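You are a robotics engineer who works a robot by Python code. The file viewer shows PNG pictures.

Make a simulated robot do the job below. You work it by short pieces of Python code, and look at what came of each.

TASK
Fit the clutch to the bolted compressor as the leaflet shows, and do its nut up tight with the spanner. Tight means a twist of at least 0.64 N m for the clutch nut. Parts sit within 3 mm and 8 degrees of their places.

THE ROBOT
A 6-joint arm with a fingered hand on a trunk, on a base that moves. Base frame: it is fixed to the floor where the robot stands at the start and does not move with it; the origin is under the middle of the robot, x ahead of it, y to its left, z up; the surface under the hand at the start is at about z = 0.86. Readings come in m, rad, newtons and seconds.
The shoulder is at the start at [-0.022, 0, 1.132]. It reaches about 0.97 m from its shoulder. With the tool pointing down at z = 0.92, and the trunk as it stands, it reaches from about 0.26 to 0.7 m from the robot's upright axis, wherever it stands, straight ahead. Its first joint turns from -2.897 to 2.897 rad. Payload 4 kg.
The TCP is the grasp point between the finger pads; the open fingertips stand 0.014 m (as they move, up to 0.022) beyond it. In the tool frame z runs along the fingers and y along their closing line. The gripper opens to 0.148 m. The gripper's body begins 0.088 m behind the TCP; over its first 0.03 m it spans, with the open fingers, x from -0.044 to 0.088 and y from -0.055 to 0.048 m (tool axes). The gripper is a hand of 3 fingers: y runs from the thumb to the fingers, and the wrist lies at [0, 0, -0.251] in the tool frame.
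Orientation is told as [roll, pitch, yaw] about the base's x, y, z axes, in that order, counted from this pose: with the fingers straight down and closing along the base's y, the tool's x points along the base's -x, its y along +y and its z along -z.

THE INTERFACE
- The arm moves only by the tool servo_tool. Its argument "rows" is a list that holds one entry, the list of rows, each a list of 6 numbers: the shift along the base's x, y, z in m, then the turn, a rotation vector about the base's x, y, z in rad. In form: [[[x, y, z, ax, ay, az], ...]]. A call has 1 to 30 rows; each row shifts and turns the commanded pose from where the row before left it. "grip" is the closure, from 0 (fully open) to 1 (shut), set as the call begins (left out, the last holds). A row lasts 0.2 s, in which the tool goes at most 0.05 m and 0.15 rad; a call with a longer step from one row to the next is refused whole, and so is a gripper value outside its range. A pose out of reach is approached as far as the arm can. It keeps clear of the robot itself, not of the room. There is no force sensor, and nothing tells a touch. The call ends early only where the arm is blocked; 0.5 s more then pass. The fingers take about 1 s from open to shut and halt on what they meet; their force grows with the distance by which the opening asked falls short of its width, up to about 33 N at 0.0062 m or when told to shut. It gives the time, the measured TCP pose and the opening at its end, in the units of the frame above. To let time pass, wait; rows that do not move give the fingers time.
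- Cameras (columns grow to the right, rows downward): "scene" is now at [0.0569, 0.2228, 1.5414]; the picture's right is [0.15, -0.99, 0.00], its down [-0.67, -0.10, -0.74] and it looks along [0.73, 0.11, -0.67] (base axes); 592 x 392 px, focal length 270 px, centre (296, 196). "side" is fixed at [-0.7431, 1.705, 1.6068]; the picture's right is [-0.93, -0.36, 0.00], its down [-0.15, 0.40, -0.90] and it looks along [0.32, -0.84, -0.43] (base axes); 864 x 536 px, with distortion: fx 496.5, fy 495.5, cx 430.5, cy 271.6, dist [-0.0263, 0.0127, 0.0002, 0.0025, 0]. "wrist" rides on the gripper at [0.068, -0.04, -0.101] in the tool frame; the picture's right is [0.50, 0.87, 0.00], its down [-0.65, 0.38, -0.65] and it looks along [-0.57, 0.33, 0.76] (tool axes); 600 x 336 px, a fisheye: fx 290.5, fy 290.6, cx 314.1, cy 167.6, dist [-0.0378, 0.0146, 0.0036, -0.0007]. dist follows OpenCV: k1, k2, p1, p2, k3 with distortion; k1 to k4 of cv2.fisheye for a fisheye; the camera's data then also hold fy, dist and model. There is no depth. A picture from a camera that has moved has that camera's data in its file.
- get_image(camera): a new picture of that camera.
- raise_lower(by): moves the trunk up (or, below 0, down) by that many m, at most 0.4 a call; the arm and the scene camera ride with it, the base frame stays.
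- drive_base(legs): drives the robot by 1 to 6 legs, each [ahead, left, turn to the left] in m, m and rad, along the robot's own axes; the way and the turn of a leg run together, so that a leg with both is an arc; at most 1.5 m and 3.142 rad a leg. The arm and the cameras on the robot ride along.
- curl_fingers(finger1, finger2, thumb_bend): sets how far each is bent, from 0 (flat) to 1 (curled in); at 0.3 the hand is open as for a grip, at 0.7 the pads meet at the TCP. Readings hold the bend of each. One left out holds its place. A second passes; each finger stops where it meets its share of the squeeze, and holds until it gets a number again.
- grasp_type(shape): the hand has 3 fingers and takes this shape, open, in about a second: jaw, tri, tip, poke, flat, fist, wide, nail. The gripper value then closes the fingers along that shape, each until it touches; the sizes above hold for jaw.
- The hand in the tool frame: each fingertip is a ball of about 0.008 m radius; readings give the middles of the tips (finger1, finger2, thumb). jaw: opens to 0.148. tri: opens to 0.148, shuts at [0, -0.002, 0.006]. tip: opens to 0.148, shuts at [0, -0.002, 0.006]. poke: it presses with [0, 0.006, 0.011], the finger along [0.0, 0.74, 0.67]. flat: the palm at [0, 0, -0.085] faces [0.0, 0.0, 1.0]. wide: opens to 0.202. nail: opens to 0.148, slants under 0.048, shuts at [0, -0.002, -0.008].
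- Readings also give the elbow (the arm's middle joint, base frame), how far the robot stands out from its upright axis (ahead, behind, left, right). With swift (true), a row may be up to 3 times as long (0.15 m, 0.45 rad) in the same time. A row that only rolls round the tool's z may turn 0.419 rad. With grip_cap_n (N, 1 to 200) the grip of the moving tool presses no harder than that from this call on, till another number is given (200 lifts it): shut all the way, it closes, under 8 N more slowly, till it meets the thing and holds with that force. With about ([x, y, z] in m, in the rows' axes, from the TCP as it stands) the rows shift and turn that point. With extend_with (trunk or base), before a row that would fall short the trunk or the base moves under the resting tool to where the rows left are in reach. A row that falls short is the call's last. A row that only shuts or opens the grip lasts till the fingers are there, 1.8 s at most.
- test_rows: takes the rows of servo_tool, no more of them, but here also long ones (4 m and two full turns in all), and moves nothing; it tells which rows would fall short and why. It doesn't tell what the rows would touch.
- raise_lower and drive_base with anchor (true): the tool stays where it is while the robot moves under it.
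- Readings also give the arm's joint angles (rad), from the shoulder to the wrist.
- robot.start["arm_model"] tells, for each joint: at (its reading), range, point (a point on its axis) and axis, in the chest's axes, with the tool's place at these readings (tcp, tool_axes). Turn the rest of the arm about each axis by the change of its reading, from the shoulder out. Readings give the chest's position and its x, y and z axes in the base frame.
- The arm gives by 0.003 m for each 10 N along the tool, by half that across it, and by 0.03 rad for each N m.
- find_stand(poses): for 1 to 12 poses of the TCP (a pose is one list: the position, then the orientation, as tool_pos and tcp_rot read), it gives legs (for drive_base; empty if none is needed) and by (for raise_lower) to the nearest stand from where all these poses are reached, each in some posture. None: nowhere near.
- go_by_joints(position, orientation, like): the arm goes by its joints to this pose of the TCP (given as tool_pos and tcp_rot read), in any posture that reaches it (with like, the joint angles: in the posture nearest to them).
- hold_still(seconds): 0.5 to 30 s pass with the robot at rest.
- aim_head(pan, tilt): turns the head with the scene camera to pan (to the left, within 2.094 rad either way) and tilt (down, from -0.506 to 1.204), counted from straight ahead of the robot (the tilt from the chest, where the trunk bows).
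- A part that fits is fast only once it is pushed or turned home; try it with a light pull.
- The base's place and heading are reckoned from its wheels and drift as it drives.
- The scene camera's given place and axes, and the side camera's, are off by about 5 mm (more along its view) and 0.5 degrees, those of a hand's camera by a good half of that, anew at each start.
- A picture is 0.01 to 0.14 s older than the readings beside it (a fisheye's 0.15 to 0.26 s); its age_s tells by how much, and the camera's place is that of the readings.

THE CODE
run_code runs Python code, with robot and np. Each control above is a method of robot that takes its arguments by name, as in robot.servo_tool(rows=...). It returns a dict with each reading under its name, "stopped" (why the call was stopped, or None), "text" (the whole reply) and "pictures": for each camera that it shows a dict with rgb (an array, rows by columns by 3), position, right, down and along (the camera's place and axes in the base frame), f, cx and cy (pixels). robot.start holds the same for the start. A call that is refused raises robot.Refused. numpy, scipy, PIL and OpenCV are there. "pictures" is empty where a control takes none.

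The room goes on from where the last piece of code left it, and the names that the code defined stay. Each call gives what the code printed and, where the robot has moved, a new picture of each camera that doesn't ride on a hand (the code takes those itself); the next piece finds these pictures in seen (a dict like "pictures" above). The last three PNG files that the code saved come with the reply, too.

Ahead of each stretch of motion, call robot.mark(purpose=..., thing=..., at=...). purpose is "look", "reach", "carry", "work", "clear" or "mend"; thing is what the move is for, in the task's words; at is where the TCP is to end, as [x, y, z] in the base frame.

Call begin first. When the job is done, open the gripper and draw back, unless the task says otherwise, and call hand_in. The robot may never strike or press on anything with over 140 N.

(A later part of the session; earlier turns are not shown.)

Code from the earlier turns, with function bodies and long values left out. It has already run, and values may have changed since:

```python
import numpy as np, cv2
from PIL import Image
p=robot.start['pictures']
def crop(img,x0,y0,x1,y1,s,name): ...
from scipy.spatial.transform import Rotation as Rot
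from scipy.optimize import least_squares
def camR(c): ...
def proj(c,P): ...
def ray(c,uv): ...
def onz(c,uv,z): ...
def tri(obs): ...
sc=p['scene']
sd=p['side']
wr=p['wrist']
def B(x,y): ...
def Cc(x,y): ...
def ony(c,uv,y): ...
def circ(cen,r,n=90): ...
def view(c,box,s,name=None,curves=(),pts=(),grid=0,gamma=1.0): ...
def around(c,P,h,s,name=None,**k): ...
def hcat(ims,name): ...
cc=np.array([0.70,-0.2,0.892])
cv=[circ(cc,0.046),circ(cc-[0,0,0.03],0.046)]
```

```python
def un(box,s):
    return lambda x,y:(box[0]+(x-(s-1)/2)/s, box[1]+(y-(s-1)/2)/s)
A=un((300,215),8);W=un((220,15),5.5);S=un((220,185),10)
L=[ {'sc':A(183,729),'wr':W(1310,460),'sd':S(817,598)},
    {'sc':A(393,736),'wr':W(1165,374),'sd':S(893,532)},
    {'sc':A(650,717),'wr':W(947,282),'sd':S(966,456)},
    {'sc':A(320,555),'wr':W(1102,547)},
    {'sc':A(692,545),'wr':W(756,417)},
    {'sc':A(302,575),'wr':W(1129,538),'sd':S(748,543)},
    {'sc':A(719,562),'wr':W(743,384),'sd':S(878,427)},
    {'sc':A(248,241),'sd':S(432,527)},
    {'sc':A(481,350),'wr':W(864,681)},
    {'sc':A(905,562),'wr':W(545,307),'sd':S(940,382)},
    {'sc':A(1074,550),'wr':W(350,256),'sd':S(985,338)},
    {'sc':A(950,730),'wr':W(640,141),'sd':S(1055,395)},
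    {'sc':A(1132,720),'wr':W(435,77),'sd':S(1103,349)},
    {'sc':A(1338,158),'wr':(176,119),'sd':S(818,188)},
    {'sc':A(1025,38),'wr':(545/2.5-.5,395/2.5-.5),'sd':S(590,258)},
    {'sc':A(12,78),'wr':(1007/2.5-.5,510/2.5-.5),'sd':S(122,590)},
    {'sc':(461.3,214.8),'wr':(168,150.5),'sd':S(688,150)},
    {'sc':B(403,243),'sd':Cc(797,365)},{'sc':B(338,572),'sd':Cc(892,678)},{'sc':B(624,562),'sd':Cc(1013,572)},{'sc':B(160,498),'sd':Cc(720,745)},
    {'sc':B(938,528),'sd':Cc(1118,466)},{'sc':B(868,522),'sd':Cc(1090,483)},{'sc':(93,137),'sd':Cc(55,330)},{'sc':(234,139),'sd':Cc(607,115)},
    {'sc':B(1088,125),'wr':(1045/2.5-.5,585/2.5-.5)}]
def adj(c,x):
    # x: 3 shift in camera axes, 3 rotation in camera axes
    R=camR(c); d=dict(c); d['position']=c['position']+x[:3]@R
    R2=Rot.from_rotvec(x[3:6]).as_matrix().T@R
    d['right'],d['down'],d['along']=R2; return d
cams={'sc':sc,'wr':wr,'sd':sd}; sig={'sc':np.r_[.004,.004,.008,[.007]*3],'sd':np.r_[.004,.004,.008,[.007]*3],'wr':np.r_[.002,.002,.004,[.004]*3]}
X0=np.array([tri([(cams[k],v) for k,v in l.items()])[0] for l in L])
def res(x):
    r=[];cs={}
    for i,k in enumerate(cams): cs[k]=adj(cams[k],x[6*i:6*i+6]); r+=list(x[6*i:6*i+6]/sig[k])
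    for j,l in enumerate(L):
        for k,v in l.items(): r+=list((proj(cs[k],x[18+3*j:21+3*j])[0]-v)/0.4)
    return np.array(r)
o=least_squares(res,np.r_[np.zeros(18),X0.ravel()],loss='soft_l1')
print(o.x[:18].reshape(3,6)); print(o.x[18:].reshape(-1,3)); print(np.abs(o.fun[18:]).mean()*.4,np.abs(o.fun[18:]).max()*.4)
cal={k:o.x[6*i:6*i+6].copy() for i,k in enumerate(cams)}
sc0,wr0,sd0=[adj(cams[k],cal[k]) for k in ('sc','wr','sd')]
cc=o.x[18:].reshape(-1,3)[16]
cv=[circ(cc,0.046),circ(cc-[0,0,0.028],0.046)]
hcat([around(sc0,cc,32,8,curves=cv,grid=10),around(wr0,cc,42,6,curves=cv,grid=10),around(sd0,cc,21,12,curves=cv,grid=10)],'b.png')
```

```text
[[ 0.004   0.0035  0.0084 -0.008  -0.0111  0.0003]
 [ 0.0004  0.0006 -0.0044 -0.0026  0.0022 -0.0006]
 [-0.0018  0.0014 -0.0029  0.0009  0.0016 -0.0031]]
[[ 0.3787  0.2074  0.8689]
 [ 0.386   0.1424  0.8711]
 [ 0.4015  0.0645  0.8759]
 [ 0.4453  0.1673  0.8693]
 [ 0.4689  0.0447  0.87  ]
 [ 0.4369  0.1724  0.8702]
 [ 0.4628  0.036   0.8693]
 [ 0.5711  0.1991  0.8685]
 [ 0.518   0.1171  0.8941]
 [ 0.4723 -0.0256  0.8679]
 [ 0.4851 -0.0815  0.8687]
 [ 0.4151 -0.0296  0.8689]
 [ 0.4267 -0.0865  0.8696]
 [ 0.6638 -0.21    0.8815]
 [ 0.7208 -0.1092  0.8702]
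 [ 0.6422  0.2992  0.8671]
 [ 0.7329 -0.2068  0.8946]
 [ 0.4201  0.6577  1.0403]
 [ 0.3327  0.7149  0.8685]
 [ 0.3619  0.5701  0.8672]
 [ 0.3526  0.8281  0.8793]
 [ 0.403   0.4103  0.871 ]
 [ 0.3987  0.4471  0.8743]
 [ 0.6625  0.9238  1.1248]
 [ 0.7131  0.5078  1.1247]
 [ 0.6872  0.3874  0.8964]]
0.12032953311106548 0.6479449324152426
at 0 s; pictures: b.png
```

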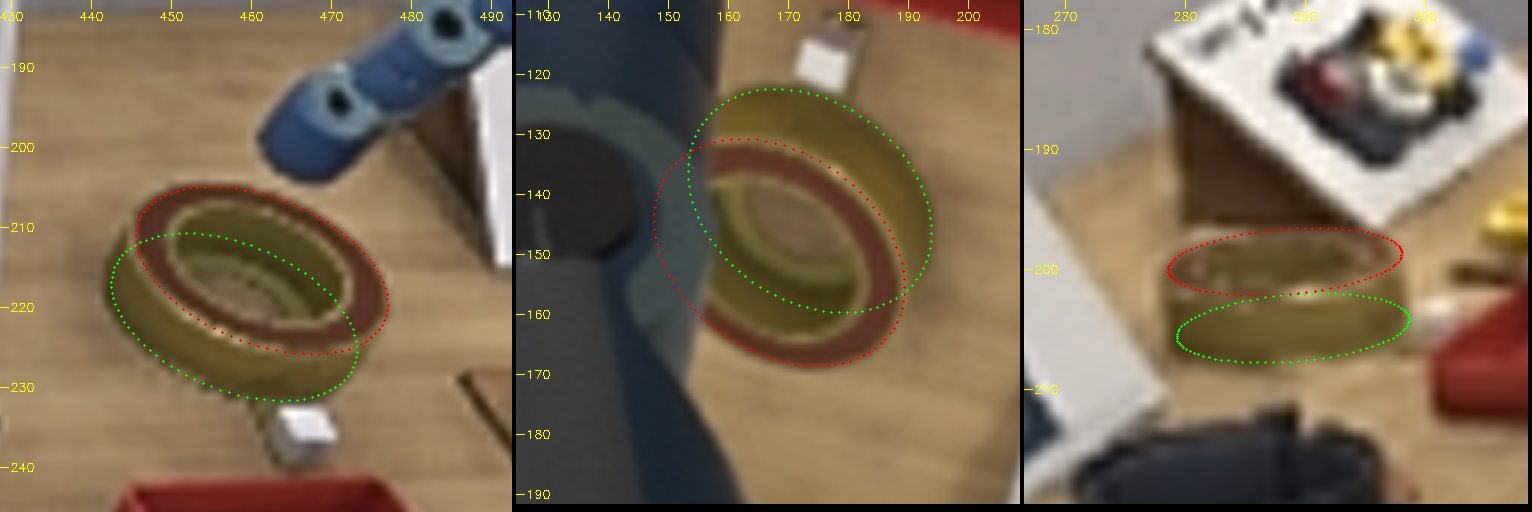

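```python
R0=np.diag([-1.,1,-1])
def Rof(rpy): return Rot.from_euler('xyz',rpy).as_matrix()@R0
def rpyof(R): return Rot.from_matrix(R@R0).as_euler('xyz')
ST={'r':robot.start}
def show(r,keys=('t','tool_pos','tcp_rot','width','bend','joint angles','robot x, y, heading','stopped')):
    print(' | '.join(f"{k}: {r.get(k)}" for k in keys))
def upd(r):
    ST['r']=r; return r
robot.mark(purpose='reach',thing='clutch coil',at=[0.733,-0.207,0.88])
r=upd(robot.drive_base(legs=[[0.14,-0.04,0.19]])); print(r['text'])
```

```text
t: 1.7
tool_pos: [0.5514, -0.0291, 1.1898]
tcp_rot: [0.002, 0.001, 0.187]
width: 0.1481
shape: jaw
bend: [0.3, 0.3, 0.3]
fingertips: [[0.071, 0.0414, 0.0057], [-0.0708, 0.0407, 0.0063], [0.0006, -0.0818, 0.0063]]
joint angles: [0.201, 0.005, 0.0, 1.719, 0.026, 1.293, -1.777]
elbow: [0.2087, -0.0226, 1.4998]
trunk travel left (down, up): [-0.281, 0.036]
robot x, y, heading: [0.1447, -0.0287, 0.189]
stands out: [0.483, 0.273, 0.331, 0.26]
chest position: [0.0934, -0.0372, 1.1365]
chest axes: [[0.9747, 0.1848, -0.1258], [-0.1862, 0.9825, 0.0002], [0.1236, 0.0233, 0.9921]]
head pan, tilt: [0.148, 0.738]
at 2 s; pictures: scene, side
```

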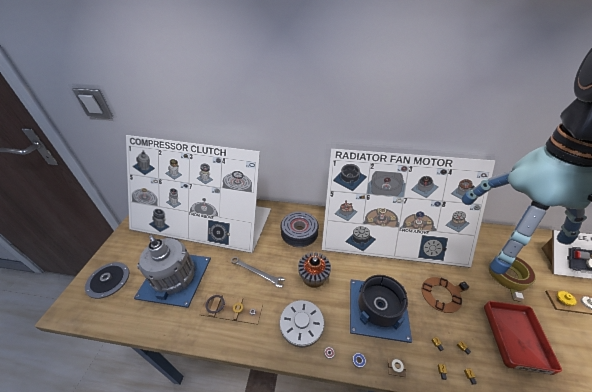

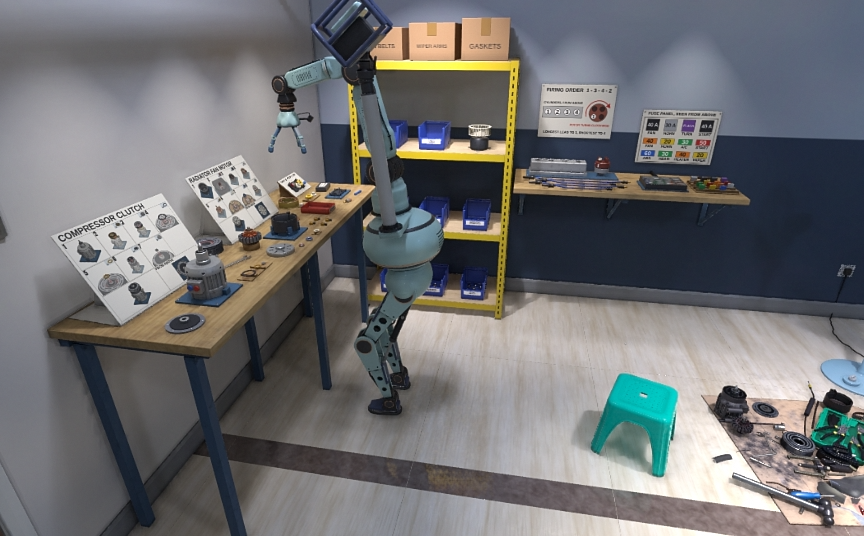

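```python
from scipy.spatial.transform import Slerp
PICS=[]
def pose(r=None):
    r=r or ST['r']; return np.array(r['tool_pos'],float),Rof(r['tcp_rot'])
def snap(cam='wrist',tag=''):
    r=robot.get_image(camera=cam); c=dict(r['pictures'][cam]); c['cam']=cam; c['tag']=tag
    rr=r if 'tool_pos' in r else ST['r']
    c['tp'],c['tR']=pose(rr); c['tips']=rr.get('fingertips'); c['idx']=len(PICS); PICS.append(c); return c
CMD={}
def sync():
    CMD['p'],CMD['R']=pose()
def Ry(yaw_deg): return Rof([0,0,np.radians(yaw_deg)])
def plan(wps,v=0.04,w=0.12,ease=True,start=None,rnd=0.03):
    p0,Rr=start or (CMD['p'],CMD['R'])
    Ps=[np.array(p0)];Rs=[Rr]
    for q,R in wps:
        Ps.append(np.array(q,float) if q is not None else Ps[-1]); Rs.append(R if R is not None else Rs[-1])
    Ps=np.array(Ps); RR=Rot.from_matrix(np.array(Rs))
    d=np.array([max(np.linalg.norm(Ps[i+1]-Ps[i])/v,(RR[i+1]*RR[i].inv()).magnitude()/w,1e-6) for i in range(len(Ps)-1)])
    T=np.r_[0,np.cumsum(d)]; tot=T[-1]
    if ease and tot>1.5:
        n=int(np.ceil(tot+1.0)); wt=np.ones(n); wt[0]=0.55; wt[-1]=0.45
    else:
        n=max(1,int(np.ceil(tot-1e-6))); wt=np.ones(n)
    s=np.r_[0,np.cumsum(wt)]/wt.sum()*tot; s[-1]=tot
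    P=np.array([np.interp(s,T,Ps[:,k]) for k in range(3)]).T
    if len(wps)>1 and n>3 and rnd:
        Q=P.copy(); Q[1:-1]=0.2*P[:-2]+0.6*P[1:-1]+0.2*P[2:]; P=Q
    Q=Slerp(T,RR)(np.clip(s,0,tot))
    rows=[list(map(float,np.r_[P[i+1]-P[i],(Q[i+1]*Q[i].inv()).as_rotvec()])) for i in range(n)]
    return rows,Ps[-1],Rs[-1]
def go(wps,v=0.04,w=0.12,ease=True,quiet=False,**kw):
    rows,pe,Re=plan(wps,v,w,ease)
    for i in range(0,len(rows),30):
        r=upd(robot.servo_tool(rows=[rows[i:i+30]],**kw))
        if r['stopped']: break
    CMD['p'],CMD['R']=pe,Re
    pm,Rm=pose()
    if not quiet:
        show(r); print('   err mm',((pm-pe)*1000).round(1),'rot mrad',(Rot.from_matrix(Rm@Re.T).as_rotvec()*1000).round(0))
    if r['stopped']: print(r['text']); sync()
    return r
def test(wps,**k):
    rows,_,_=plan(wps,v=0.1,w=0.3,ease=False); print(robot.test_rows(rows=[rows])['text'])
sync(); CMD['R']=Ry(np.degrees(0.187)); CMD['R']=pose()[1]
w1=snap(tag='after drive'); s1=snap('scene')
print({k:v for k,v in w1.items() if k!='rgb'})
test([([0.705,-0.207,0.99],Ry(-40)),([0.733,-0.207,0.885],None)])
r=go([([0.705,-0.207,0.99],Ry(-40))],grip=0.17)
w2=snap(tag='coil pre')
def cw(c): return adj(c,cal['wr'])
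def cs(c): return adj(c,cal['sc'])
view(cw(w2),(0,0,600,336),2.5,'a.png',curves=cv,grid=20)
view(cw(w1),(0,0,600,336),2.5,'b.png',curves=cv,grid=20)
```

```text
{'position': array([ 0.49  , -0.081 ,  1.2909]), 'right': array([-0.6529,  0.7576,  0.0006]), 'down': array([0.5733, 0.4936, 0.654 ]), 'along': array([ 0.4951,  0.4273, -0.7564]), 'f': 290.5, 'cx': 314.1, 'cy': 167.6, 'fy': 290.6, 'dist': array([-0.0378,  0.0146,  0.0036, -0.0007]), 'model': 'fisheye', 'age_s': 0.203, 'cam': 'wrist', 'tag': 'after drive', 'tp': array([ 0.5514, -0.0291,  1.1898]), 'tR': array([[-0.9826, -0.1859, -0.0014],
       [-0.1859,  0.9826,  0.0018],
       [ 0.001 ,  0.002 , -1.    ]]), 'tips': [[0.071, 0.0414, 0.0057], [-0.0708, 0.0407, 0.0063], [0.0006, -0.0818, 0.0063]], 'idx': 0}
every row is in reach
fingertips at the last pose, as now bent (base frame): [[0.704, -0.13, 0.879], [0.812, -0.221, 0.879], [0.679, -0.27, 0.879]]
t: 4.2 | tool_pos: [0.7042, -0.2048, 0.9903] | tcp_rot: [-0.005, -0.004, -0.697] | width: 0.1217 | bend: [0.37, 0.37, 0.37] | joint angles: [0.49, 0.653, 0.0, 1.318, 0.063, 1.059, -1.203] | robot x, y, heading: [0.1452, -0.0288, 0.189] | stopped: None
   err mm [-0.8  2.2  0.3] rot mrad [-6.  0.  1.]
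at 4 s; pictures: scene, side, a.png, b.png
```

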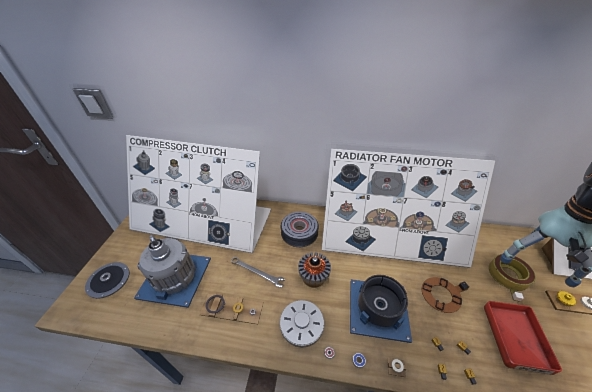

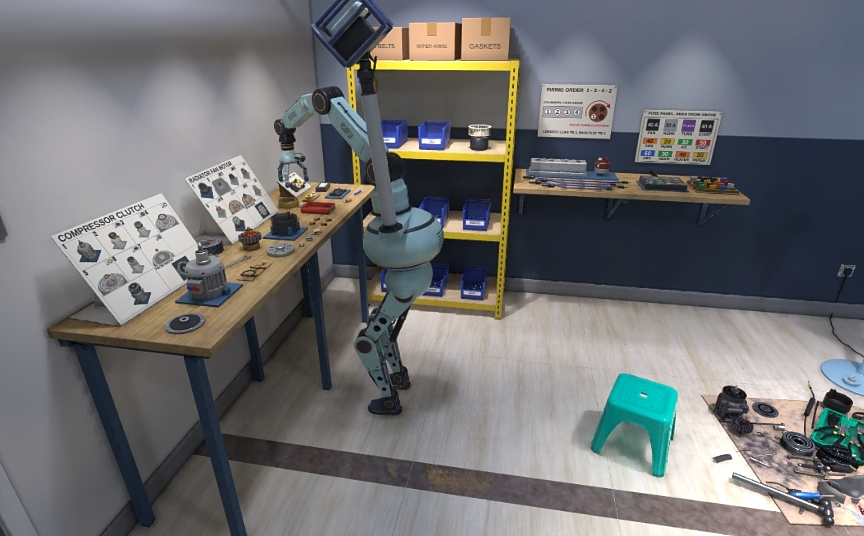

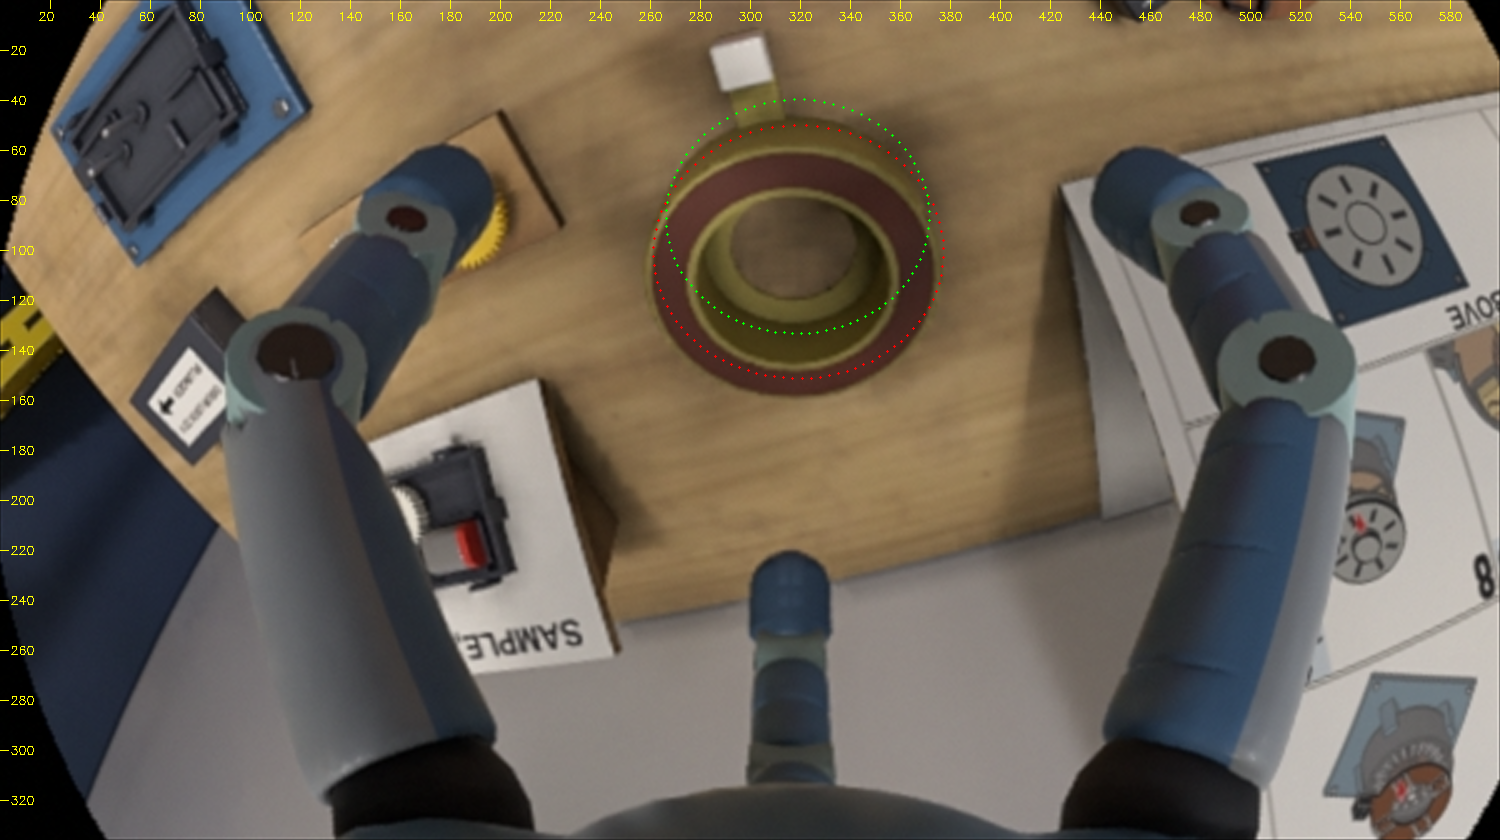

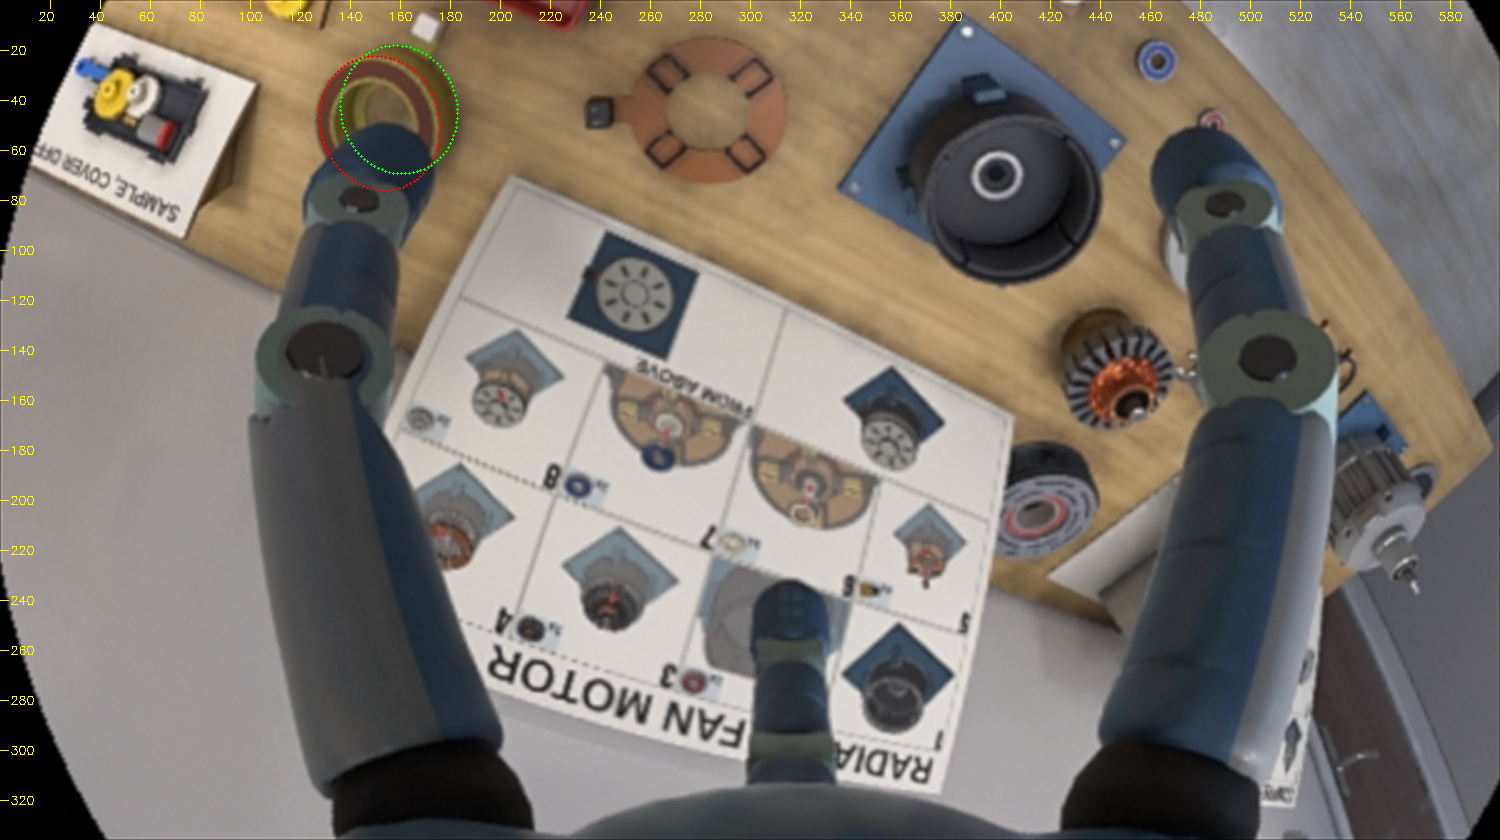

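```python
from scipy.ndimage import map_coordinates, gaussian_filter, gaussian_filter1d
def feat(c,kind):
    im=c['rgb'].astype(float)
    if kind=='gray': return im.mean(2)
    if kind=='rg': return im[...,0]-im[...,1]
    if kind=='rb': return im[...,0]-im[...,2]
    if kind=='g': return im[...,1]
    if kind=='b': return im[...,2]
    if kind=='r': return im[...,0]
def edges(c,cen,r,kind='gray',pol=0,span=3,arcs=None,n=72,thr=2.0,R=None):
    # pol=+1: feature rises outward; arcs: list of (deg0,deg1) world azimuth
    a=np.linspace(0,360,n,endpoint=False)
    if arcs: a=np.array([x for x in a if any((x-a0)%360<=(a1-a0) for a0,a1 in arcs)])
    a=np.radians(a); R=np.eye(3) if R is None else R
    U=np.c_[np.cos(a),np.sin(a),0*a]@R.T; T=np.c_[-np.sin(a),np.cos(a),0*a]@R.T
    q=proj(c,cen+r*U); t=proj(c,cen+r*U+1e-4*T)-q; t/=np.linalg.norm(t,axis=1,keepdims=True)
    nn=np.c_[t[:,1],-t[:,0]]; sg=np.sign(((proj(c,cen+(r+1e-4)*U)-q)*nn).sum(1)); nn*=sg[:,None]
    F=feat(c,kind); s=np.arange(-span-1,span+1.01,0.1); out=[]
    for qi,ni,ti in zip(q,nn,t):
        if not(2<qi[0]<F.shape[1]-3 and 2<qi[1]<F.shape[0]-3): continue
        pr=0
        for k in (-0.7,0,0.7):
            xy=qi+k*ti+s[:,None]*ni; pr=pr+map_coordinates(F,[xy[:,1],xy[:,0]],order=1,mode='nearest')/3
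        g=gaussian_filter1d(pr,5,order=1)*10; g=np.abs(g) if pol==0 else g*pol
        g[:10]=-1e9;g[-10:]=-1e9; i=np.argmax(g)
        if g[i]>thr and 10<i<len(s)-11: out.append(qi+s[i]*ni)
    return np.array(out)
def cdist(c,uv,cen,r,R=None):
    # signed px distance of image points from the projected circle
    R=np.eye(3) if R is None else R
    d=ray(c,uv); nrm=R[:,2]; t=((cen-c['position'])@nrm)/(d@nrm); X=c['position']+d*t[:,None]-cen
    U=X/np.linalg.norm(X,axis=1,keepdims=True); T=np.cross(nrm,U)
    q=proj(c,cen+r*U); tt=proj(c,cen+r*U+1e-4*T)-q; tt/=np.linalg.norm(tt,axis=1,keepdims=True)
    return ((uv-q)*np.c_[tt[:,1],-tt[:,0]]).sum(1)
def fitc(obs,cen,r,fixz=False,fixr=False):
    def f(x):
        ce=np.r_[x[:2],cen[2] if fixz else x[2]]; rr=r if fixr else x[3]
        return np.concatenate([cdist(c,uv,ce,rr) for c,uv in obs]+[[(x[2]-cen[2])*1e-3,(x[3]-r)*1e-3]])
    o=least_squares(f,np.r_[cen,r],loss='soft_l1',f_scale=0.3,x_scale=1e-3)
    return np.r_[o.x[:2],cen[2] if fixz else o.x[2]],(r if fixr else o.x[3]),np.median(np.abs(o.fun))
w3=snap(tag='coil pre 2')
print(w3['tp'],w2['tp'],np.abs(w3['rgb'].astype(float)-w2['rgb']).mean())
c=cw(w3)
ce=onz(c,(317,109),0.8946); print(ce)
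e1=edges(c,ce,0.0447,'rg',-1,3); e2=edges(c,ce,0.0335,'rg',1,3)
print(fitc([(c,e1)],ce,0.0447,fixz=True),fitc([(c,e2)],ce,0.0335,fixz=True))
c1=cw(w1); ce1=np.array([0.734,-0.207,0.8946])
e3=edges(c1,ce1,0.0447,'rg',-1,2,arcs=[(100,280)])
print(fitc([(c,e1),(c1,e3)],ce,0.0447))
view(c,(240,0,400,170),6,'a.png',pts=list(e1)+list(e2),grid=10)
view(c1,(110,0,200,90),8,'b.png',pts=list(e3),grid=10)
```

```text
[ 0.7042 -0.2048  0.9903] [ 0.7042 -0.2048  0.9903] 2.5651669973544973
[ 0.7363 -0.2091  0.8946]
(array([ 0.7403, -0.2099,  0.8946]), np.float64(0.045341306585775405), np.float64(0.10368437070626968)) (array([ 0.7406, -0.21  ,  0.8946]), np.float64(0.03429620185867764), np.float64(0.156614104403057))
(array([ 0.746 , -0.2109,  0.8842]), np.float64(0.04767105300984722), np.float64(0.2914719199984805))
at 4 s; pictures: a.png, b.png
```

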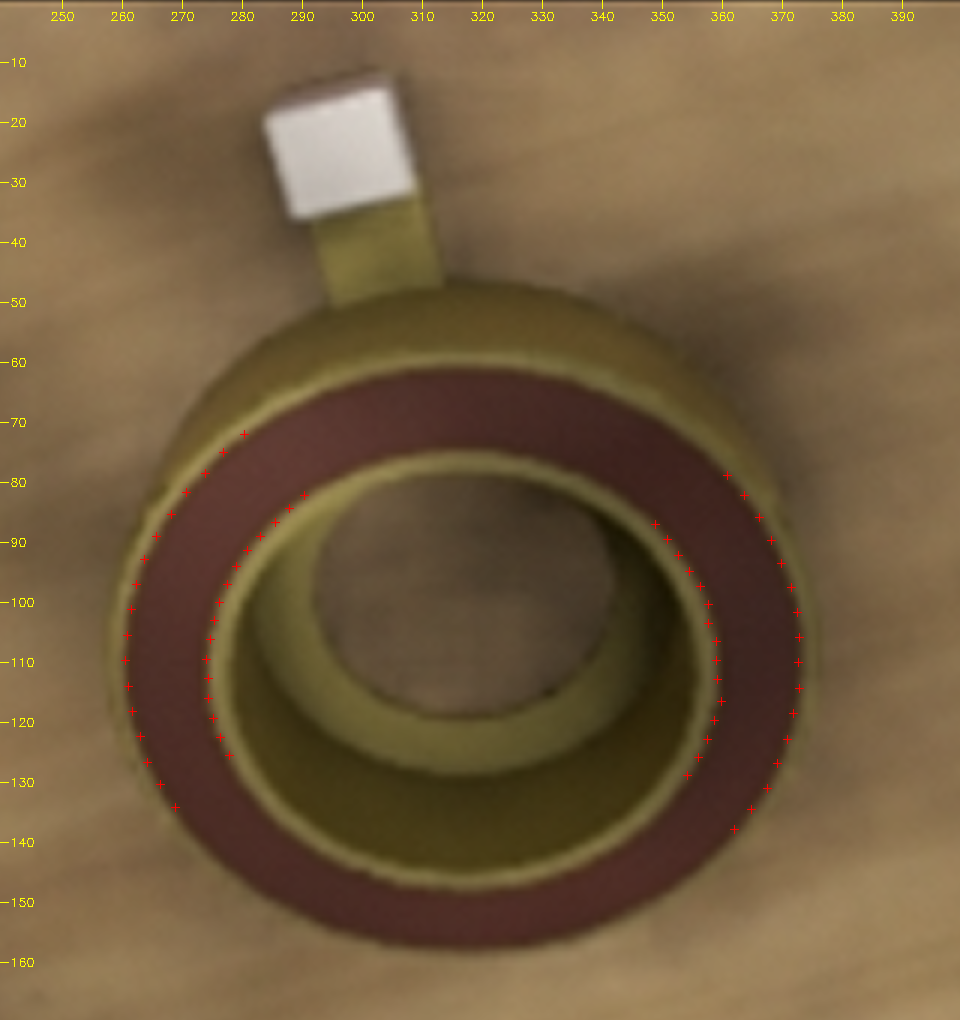

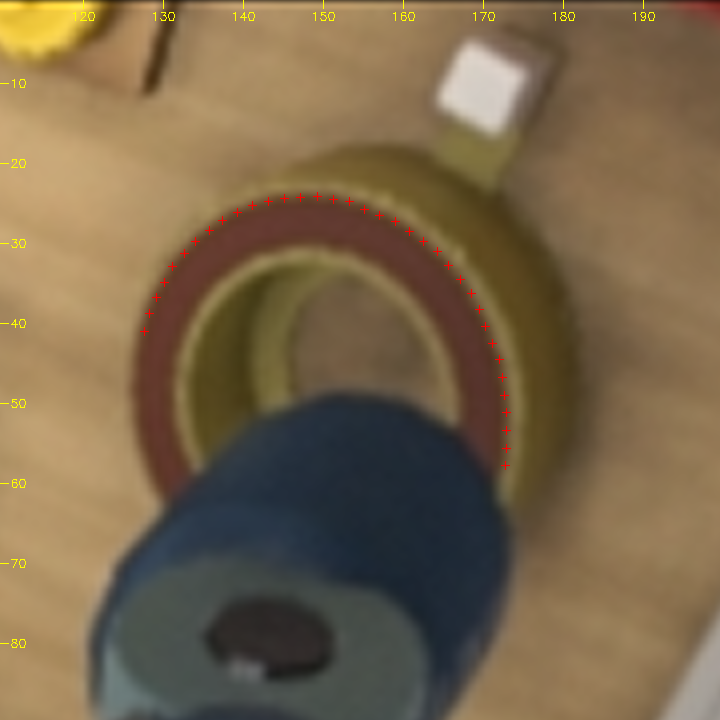

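```python
r=go([([0.742,-0.212,0.93],Ry(-40))],v=0.03)
w4=snap(tag='coil low'); c4=cw(w4)
def track(c,ce,r,kind,pol,spans=(8,3,2),arcs=None,fixr=False,thr=2.0):
    for sp in spans:
        e=edges(c,ce,r,kind,pol,sp,arcs,thr=thr); ce,r,m=fitc([(c,e)],ce,r,fixz=True,fixr=fixr)
    return e,ce,r,m
ce=np.array([0.743,-0.2104,0.890])
ob=[];ob2=[]
for cc_,arcs in ((c,None),(c4,None)):
    e,a,b,m=track(cc_,ce,0.035,'rg',1,arcs=arcs); print(a,b,m); ob2.append((cc_,e))
    e,a,b,m=track(cc_,a,b*1.322,'g',1,spans=(2,2),arcs=[(60,290)]); print(a,b,m); ob.append((cc_,e))
print(fitc(ob,ce,0.046),fitc(ob2,ce,0.035))
view(c4,(0,0,600,336),2.5,'a.png',pts=list(ob[1][1])+list(ob2[1][1]),grid=20)
```

```text
t: 5.4 | tool_pos: [0.7403, -0.2125, 0.9304] | tcp_rot: [-0.005, -0.002, -0.697] | width: 0.1217 | bend: [0.37, 0.37, 0.37] | joint angles: [0.476, 0.834, 0.0, 1.147, 0.061, 1.051, -1.19] | robot x, y, heading: [0.1452, -0.0288, 0.189] | stopped: None
   err mm [-1.7 -0.5  0.4] rot mrad [-5.  2.  1.]
[ 0.7435 -0.2105  0.89  ] 0.03519438607916597 0.10557205130218791
[ 0.7433 -0.2104  0.89  ] 0.046721275117094604 0.09632824338435743
[ 0.7417 -0.211   0.89  ] 0.03425284991835853 0.10914901688579781
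[ 0.7416 -0.2109  0.89  ] 0.04568821959021292 0.09195072391993983
(array([ 0.7422, -0.2109,  0.8894]), np.float64(0.046056538431654595), np.float64(0.3830742115627094)) (array([ 0.7457, -0.2115,  0.8836]), np.float64(0.03584692530540093), np.float64(0.57751677594694))
at 5 s; pictures: scene, side, a.png
```

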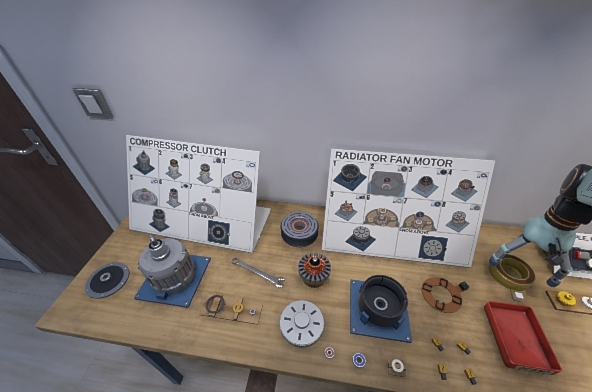

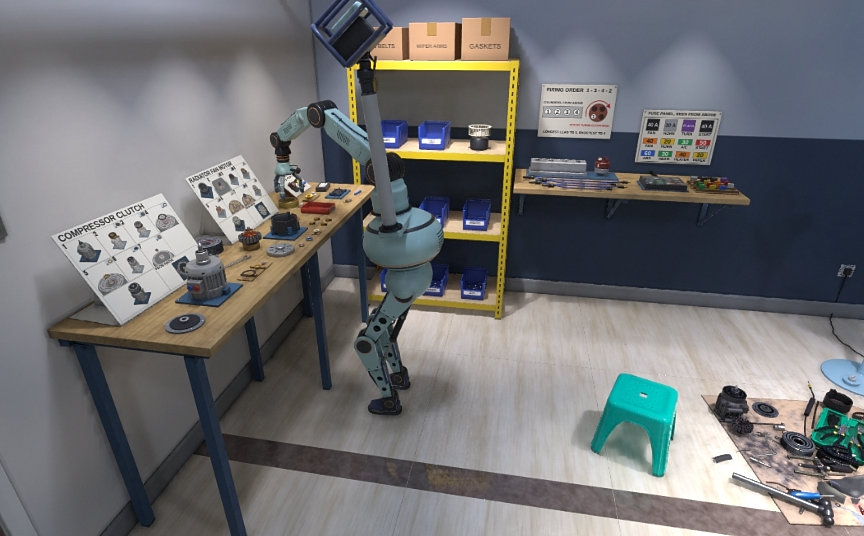

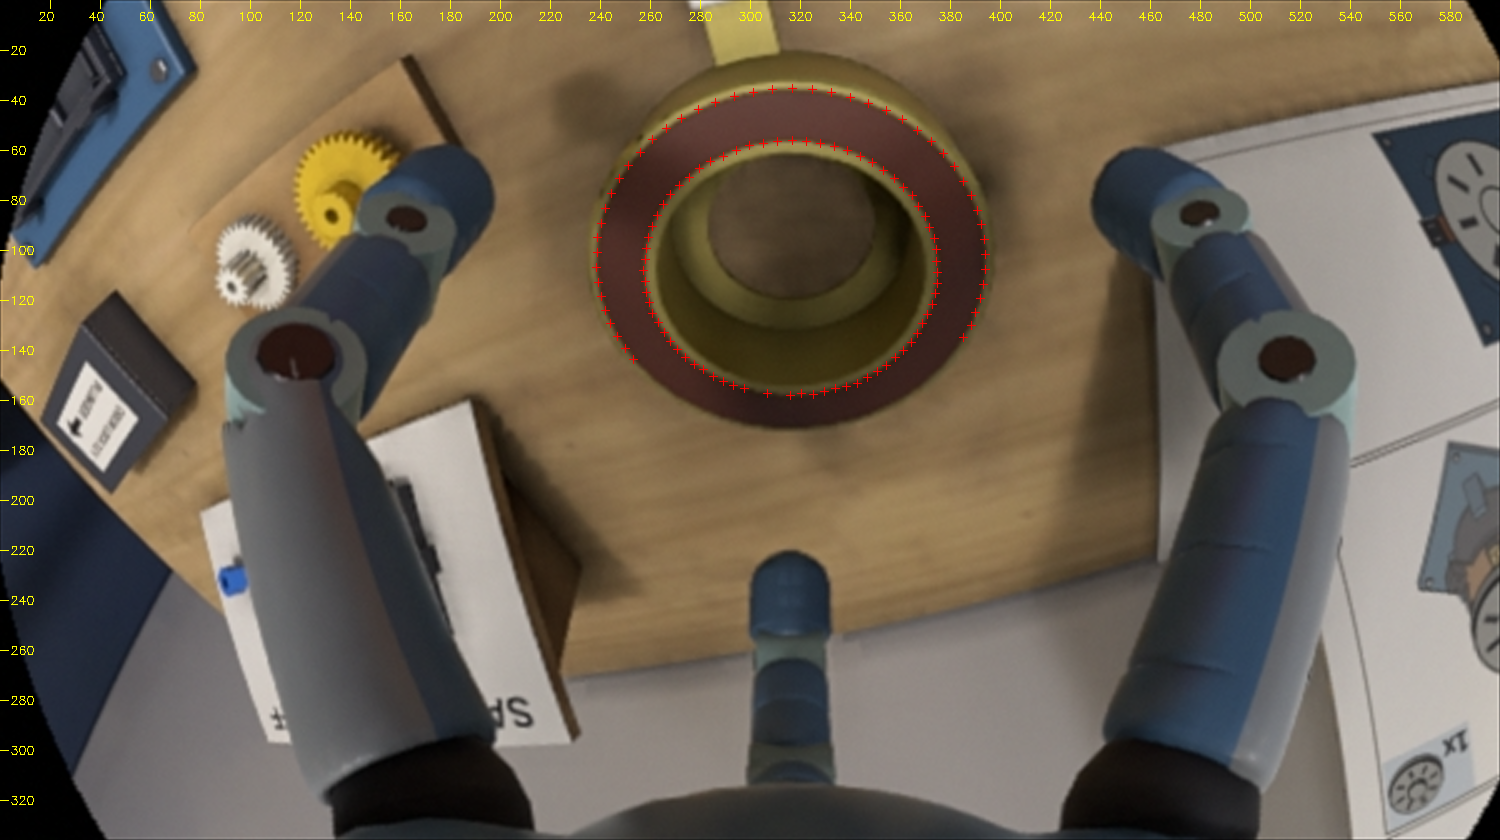

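```python
w5=snap(tag='coil low 2'); c5=cw(w5); print(w5['tp'],w5['position'],w4['position'],w5['age_s'])
for cc_ in (cw(w2),c,c4,c5):
    e,a,b,m=track(cc_,ce,0.035,'rg',1); print(a,b,m)
    e,a,b,m=track(cc_,a,b*1.322,'g',1,spans=(2,2),arcs=[(60,290)]); print('   ',a,b,m)
for w in PICS:
    if w['cam']=='wrist':
        print(w['tag'],(w['position']-w['tp'])@w['tR'], (camR(w)@w['tR']).ravel())
```

```text
[ 0.7403 -0.2125  0.9304] [ 0.6613 -0.198   1.0324] [ 0.6613 -0.198   1.0324] 0.214
[ 0.7435 -0.2104  0.89  ] 0.035188729133971704 0.18923634293510222
    [ 0.7433 -0.2104  0.89  ] 0.04671073879006644 0.09048438672455758
[ 0.7435 -0.2105  0.89  ] 0.03519438607916597 0.10557205130218791
    [ 0.7433 -0.2104  0.89  ] 0.046721275117094604 0.09632824338435743
[ 0.7417 -0.211   0.89  ] 0.03425284991835853 0.10914901688579781
    [ 0.7416 -0.2109  0.89  ] 0.04568821959021292 0.09195072391993983
[ 0.7417 -0.211   0.89  ] 0.0342334142840572 0.11393648709399758
    [ 0.7415 -0.2109  0.89  ] 0.04567650434335782 0.08761532728225033
after drive [ 0.0701 -0.0394 -0.1011] [ 0.5007  0.8658  0.0016 -0.6544  0.3797 -0.6539 -0.5667  0.3263  0.7565]
coil pre [ 0.0681 -0.041  -0.1018] [ 0.4985  0.8669 -0.0024 -0.6552  0.3748 -0.6559 -0.5676  0.3285  0.7549]
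coil pre 2 [ 0.0681 -0.041  -0.1018] [ 0.4985  0.8669 -0.0024 -0.6552  0.3748 -0.6559 -0.5676  0.3285  0.7549]
coil low [ 0.0697 -0.0401 -0.1019] [ 0.4998  0.8662 -0.0008 -0.6559  0.3778 -0.6534 -0.5656  0.3271  0.757 ]
coil low 2 [ 0.0697 -0.0401 -0.1019] [ 0.4998  0.8662 -0.0008 -0.6559  0.3778 -0.6534 -0.5656  0.3271  0.757 ]
at 5 s; pictures: none, as the robot has not moved
```

```python
WS=[dict(wr,tp=np.array(robot.start['tool_pos']),tR=Rof(robot.start['tcp_rot']),tips=robot.start['fingertips']),w1,w3,w5]
mp=np.mean([(w['position']-w['tp'])@w['tR'] for w in WS],0)
mR=Rot.from_matrix(np.array([camR(w)@w['tR'] for w in WS])).mean().as_matrix()
print(mp,mR)
for w in WS:
    Rt=camR(w).T@mR; print(w['tp'],w['position']-Rt@mp,rpyof(w['tR']),rpyof(Rot.from_matrix(Rt).as_matrix()),w['tips'])
def toolcam(w,x=np.zeros(6)):
    d=dict(w); d['position']=mp.copy(); d['right'],d['down'],d['along']=mR; return adj(d,x)
def sphere_outline(c,P,r,n=60):
    P=np.array(P,float); d=P-c['position']; D=np.linalg.norm(d); d/=D
    a=np.cross(d,[0.3,0.5,0.8]); a/=np.linalg.norm(a); b=np.cross(d,a); t=np.linspace(0,2*np.pi,n)[:,None]
    return P-d*r*r/D+r*np.sqrt(1-r*r/D/D)*(a*np.cos(t)+b*np.sin(t))
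ims=[]
for w in (w1,w5):
    tc=toolcam(w)
    ims.append(np.hstack([around(tc,t,40,6,curves=[sphere_outline(tc,t,0.008),sphere_outline(tc,t,0.01),[t]],gamma=0.7,grid=10) for t in w['tips']]))
Image.fromarray(np.vstack(ims)).save('a.png')
```

```text
[ 0.069  -0.0401 -0.1019] [[ 0.5     0.866  -0.    ]
 [-0.6549  0.3781 -0.6543]
 [-0.5666  0.3272  0.7562]]
[ 0.3979 -0.0771  1.1889] [ 0.3988 -0.0769  1.1899] [ 0.    -0.001  0.   ] [-0.0015 -0.0016  0.0013] [[0.071, 0.0414, 0.0057], [-0.0708, 0.0407, 0.0063], [0.0006, -0.0818, 0.0063]]
[ 0.5514 -0.0291  1.1898] [ 0.5502 -0.0287  1.1889] [0.002 0.001 0.187] [0.0003 0.0006 0.1877] [[0.071, 0.0414, 0.0057], [-0.0708, 0.0407, 0.0063], [0.0006, -0.0818, 0.0063]]
[ 0.7042 -0.2048  0.9903] [ 0.7045 -0.206   0.9903] [-0.005 -0.004 -0.697] [-0.0019 -0.0045 -0.6988] [[0.0598, 0.0343, 0.0062], [-0.0605, 0.0334, 0.0059], [0.0002, -0.0686, 0.0064]]
[ 0.7403 -0.2125  0.9304] [ 0.7396 -0.212   0.9303] [-0.005 -0.002 -0.697] [-0.0049 -0.0005 -0.6973] [[0.0598, 0.0343, 0.0062], [-0.0605, 0.0334, 0.0059], [0.0002, -0.0686, 0.0064]]
at 5 s; pictures: a.png
```

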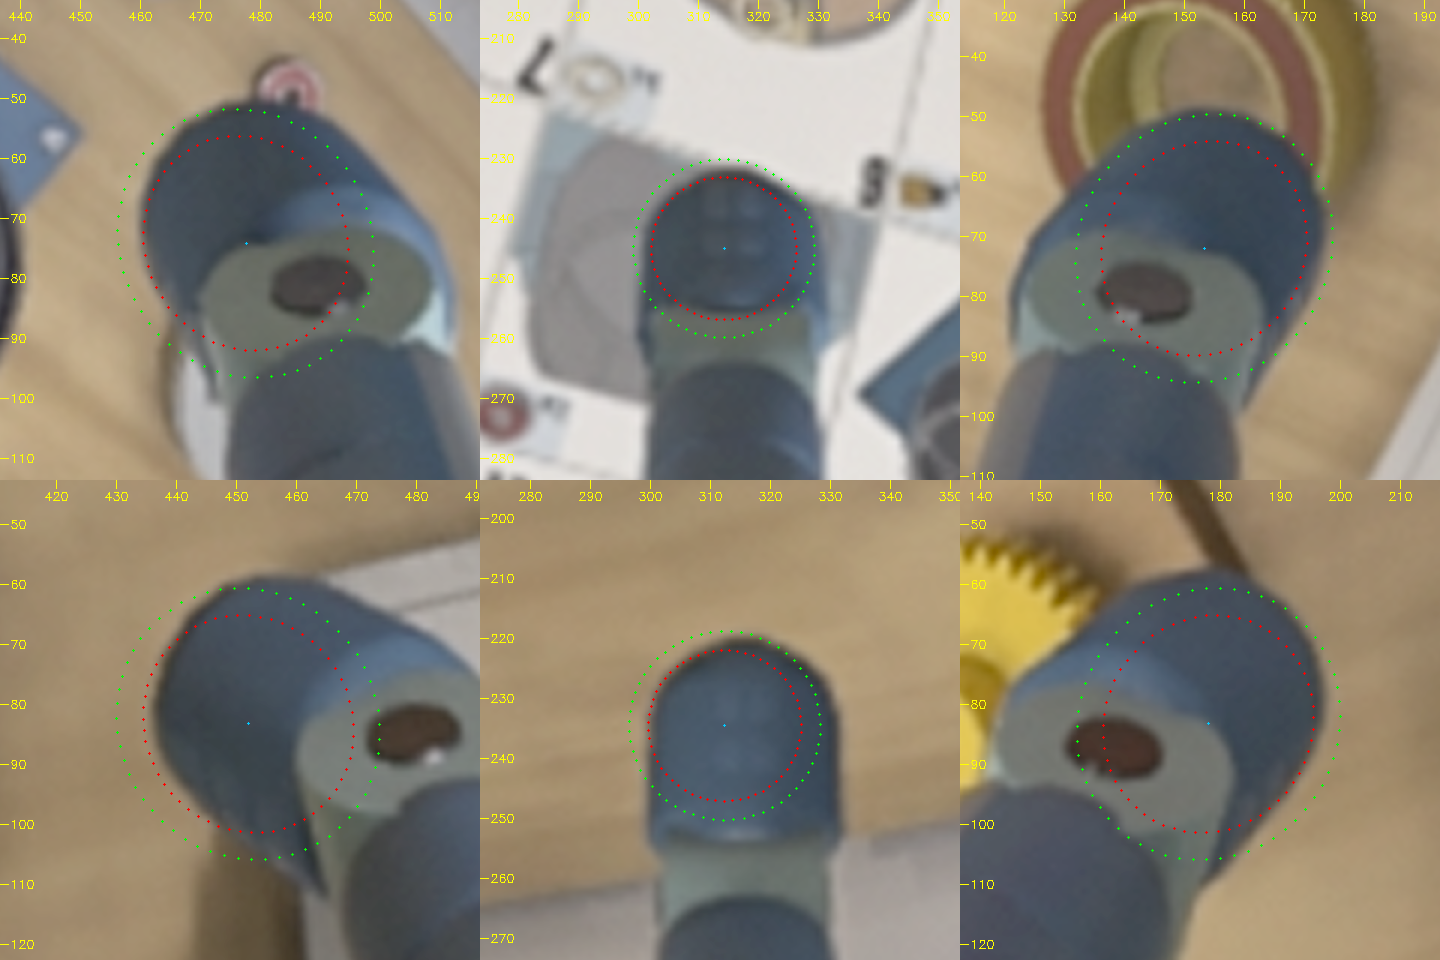

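```python
def tpose(w):
    Rt=Rot.from_matrix(camR(w).T@mR); pt=w['position']-Rt.as_matrix()@mp
    Rm=Rot.concatenate([Rt,Rot.from_matrix(w['tR'])]).mean().as_matrix()
    return (pt+w['tp'])/2,Rm
HE=np.zeros(6)
def wcam(w,he=None,dp=np.zeros(6),tp=None):
    he=HE if he is None else he
    if 'tpm' not in w: w['tpm']=tpose(w)
    pt,Rt=tp or w['tpm']; pt=pt+dp[:3]; Rt=Rot.from_rotvec(dp[3:]).as_matrix()@Rt
    t=toolcam(w,he); d=dict(w); d['position']=pt+Rt@t['position']; d['right'],d['down'],d['along']=camR(t)@Rt.T
    return d
def rectify(c,cen,half,z,res=0.0005,gray=False):
    n=int(2*half/res); xs=(np.arange(n)-(n-1)/2)*res
    # picture up = +x, picture right = -y
    X=cen[0]-xs[:,None]+0*xs[None,:]; Y=cen[1]-xs[None,:]+0*xs[:,None]
    P=np.c_[X.ravel(),Y.ravel(),np.full(n*n,z)]; q=proj(c,P).astype(np.float32)
    im=cv2.remap(np.ascontiguousarray(c['rgb']),q[:,0].reshape(n,n),q[:,1].reshape(n,n),cv2.INTER_CUBIC)
    f=lambda uv:np.c_[cen[0]-(np.atleast_2d(uv)[:,1]-(n-1)/2)*res,cen[1]-(np.atleast_2d(uv)[:,0]-(n-1)/2)*res,np.full(len(np.atleast_2d(uv)),z)]
    return im,f,q.reshape(n,n,2)
def handmask(w):
    im=w['rgb'].astype(float); m=np.zeros(im.shape[:2],np.uint8); tc=toolcam(w)
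    for t in w['tips']:
        t=np.array(t); u=np.r_[t[:2]/np.linalg.norm(t[:2]),0]
        rr=np.linalg.norm(t[:2])
        for s in np.linspace(0,1,30):
            P=t*(1-s)+(u*0.036+[0,0,-0.09])*s+u*np.sin(s*np.pi)*(0.075-rr)*0.45
            q=proj(tc,sphere_outline(tc,P,0.0135)); cv2.fillConvexPoly(m,q.astype(np.int32),1)
    m[305:]=1; yy,xx=np.mgrid[:336,:600]; m[np.hypot(xx-314,yy-168)>300]=1
    return m
def match(wa,wb,cen,half,z,res=0.001,win=9,srch=14,thr=0.8,maxn=250,ca=None,cb=None,ma=None,mb=None):
    ca=ca or wcam(wa); cb=cb or wcam(wb)
    A_,f,qa=rectify(ca,cen,half,z,res); B_,_,qb=rectify(cb,cen,half,z,res)
    def mk(w,q,m):
        m=handmask(w) if m is None else m
        return cv2.remap(1-m,q[...,0].copy(),q[...,1].copy(),cv2.INTER_NEAREST)
    ma_=cv2.erode(mk(wa,qa,ma),np.ones((2*win+1,)*2,np.uint8)); mb_=cv2.erode(mk(wb,qb,mb),np.ones((2*win+1,)*2,np.uint8))
    ga=cv2.GaussianBlur(A_.astype(np.float32).mean(2),(0,0),0.9); gb=cv2.GaussianBlur(B_.astype(np.float32).mean(2),(0,0),0.9)
    pts=cv2.goodFeaturesToTrack(ga,maxn,0.003,7,mask=ma_*mb_,blockSize=7); out=[]
    if pts is None: return out
    n=len(ga)
    for x,y in pts[:,0].astype(int):
        if min(x,y)<win+srch+1 or max(x,y)>n-win-srch-2: continue
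        s=cv2.matchTemplate(gb[y-win-srch:y+win+srch+1,x-win-srch:x+win+srch+1],ga[y-win:y+win+1,x-win:x+win+1],cv2.TM_CCOEFF_NORMED)
        j,i=np.unravel_index(s.argmax(),s.shape)
        if s[j,i]<thr or min(i,j)==0 or max(i,j)==2*srch: continue
        dx=0.5*(s[j,i-1]-s[j,i+1])/(s[j,i-1]-2*s[j,i]+s[j,i+1]); dy=0.5*(s[j-1,i]-s[j+1,i])/(s[j-1,i]-2*s[j,i]+s[j+1,i])
        xb,yb=x+i-srch+dx,y+j-srch+dy
        if not mb_[int(yb),int(xb)]: continue
        out.append((proj(ca,f((x,y)))[0],proj(cb,f((xb,yb)))[0]))
    return out
def tri2(ca,cb,ua,ub):
    da=ray(ca,ua);db=ray(cb,ub); w0=ca['position']-cb['position']
    b=(da*db).sum(1); d=da@w0; e=db@w0; den=1-b*b
    s=(b*e-d)/den; t=(e-b*d)/den; Pa=ca['position']+s[:,None]*da; Pb=cb['position']+t[:,None]*db
    n=np.cross(da,db); n/=np.linalg.norm(n,axis=1,keepdims=True)
    return (Pa+Pb)/2, ((Pa-Pb)*n).sum(1)/np.hypot(s,t)*290
MM={}
for a,b in ((1,2),(2,3),(1,3)):
    m=match(WS[a],WS[b],(0.75,-0.2),0.3,0.865,thr=0.88); ua=np.array([x[0] for x in m]);ub=np.array([x[1] for x in m]); MM[a,b]=(ua,ub)
    P,e=tri2(wcam(WS[a]),wcam(WS[b]),ua,ub); print(a,b,len(m),np.median(e),np.median(np.abs(e)),np.percentile(P[:,2],[5,15,30,50,70]))
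ims=[rectify(wcam(w),(0.75,-0.2),0.25,0.863,0.001)[0] for w in WS[1:]]
hcat(ims,'a.png')
Image.fromarray((w5['rgb']*(1-0.6*handmask(w5))[...,None]).astype(np.uint8)).save('b.png')
```

```text
1 2 79 -1.3592138800352107 1.4867316714165606 [0.8227 0.8529 0.8625 0.8738 0.8814]
2 3 106 -0.20953726587383603 1.0830033593038089 [0.8314 0.8395 0.8465 0.8577 0.884 ]
1 3 55 -0.5751294471127052 0.8536413828212357 [0.8199 0.8474 0.8587 0.866  0.8702]
at 5 s; pictures: a.png, b.png
```

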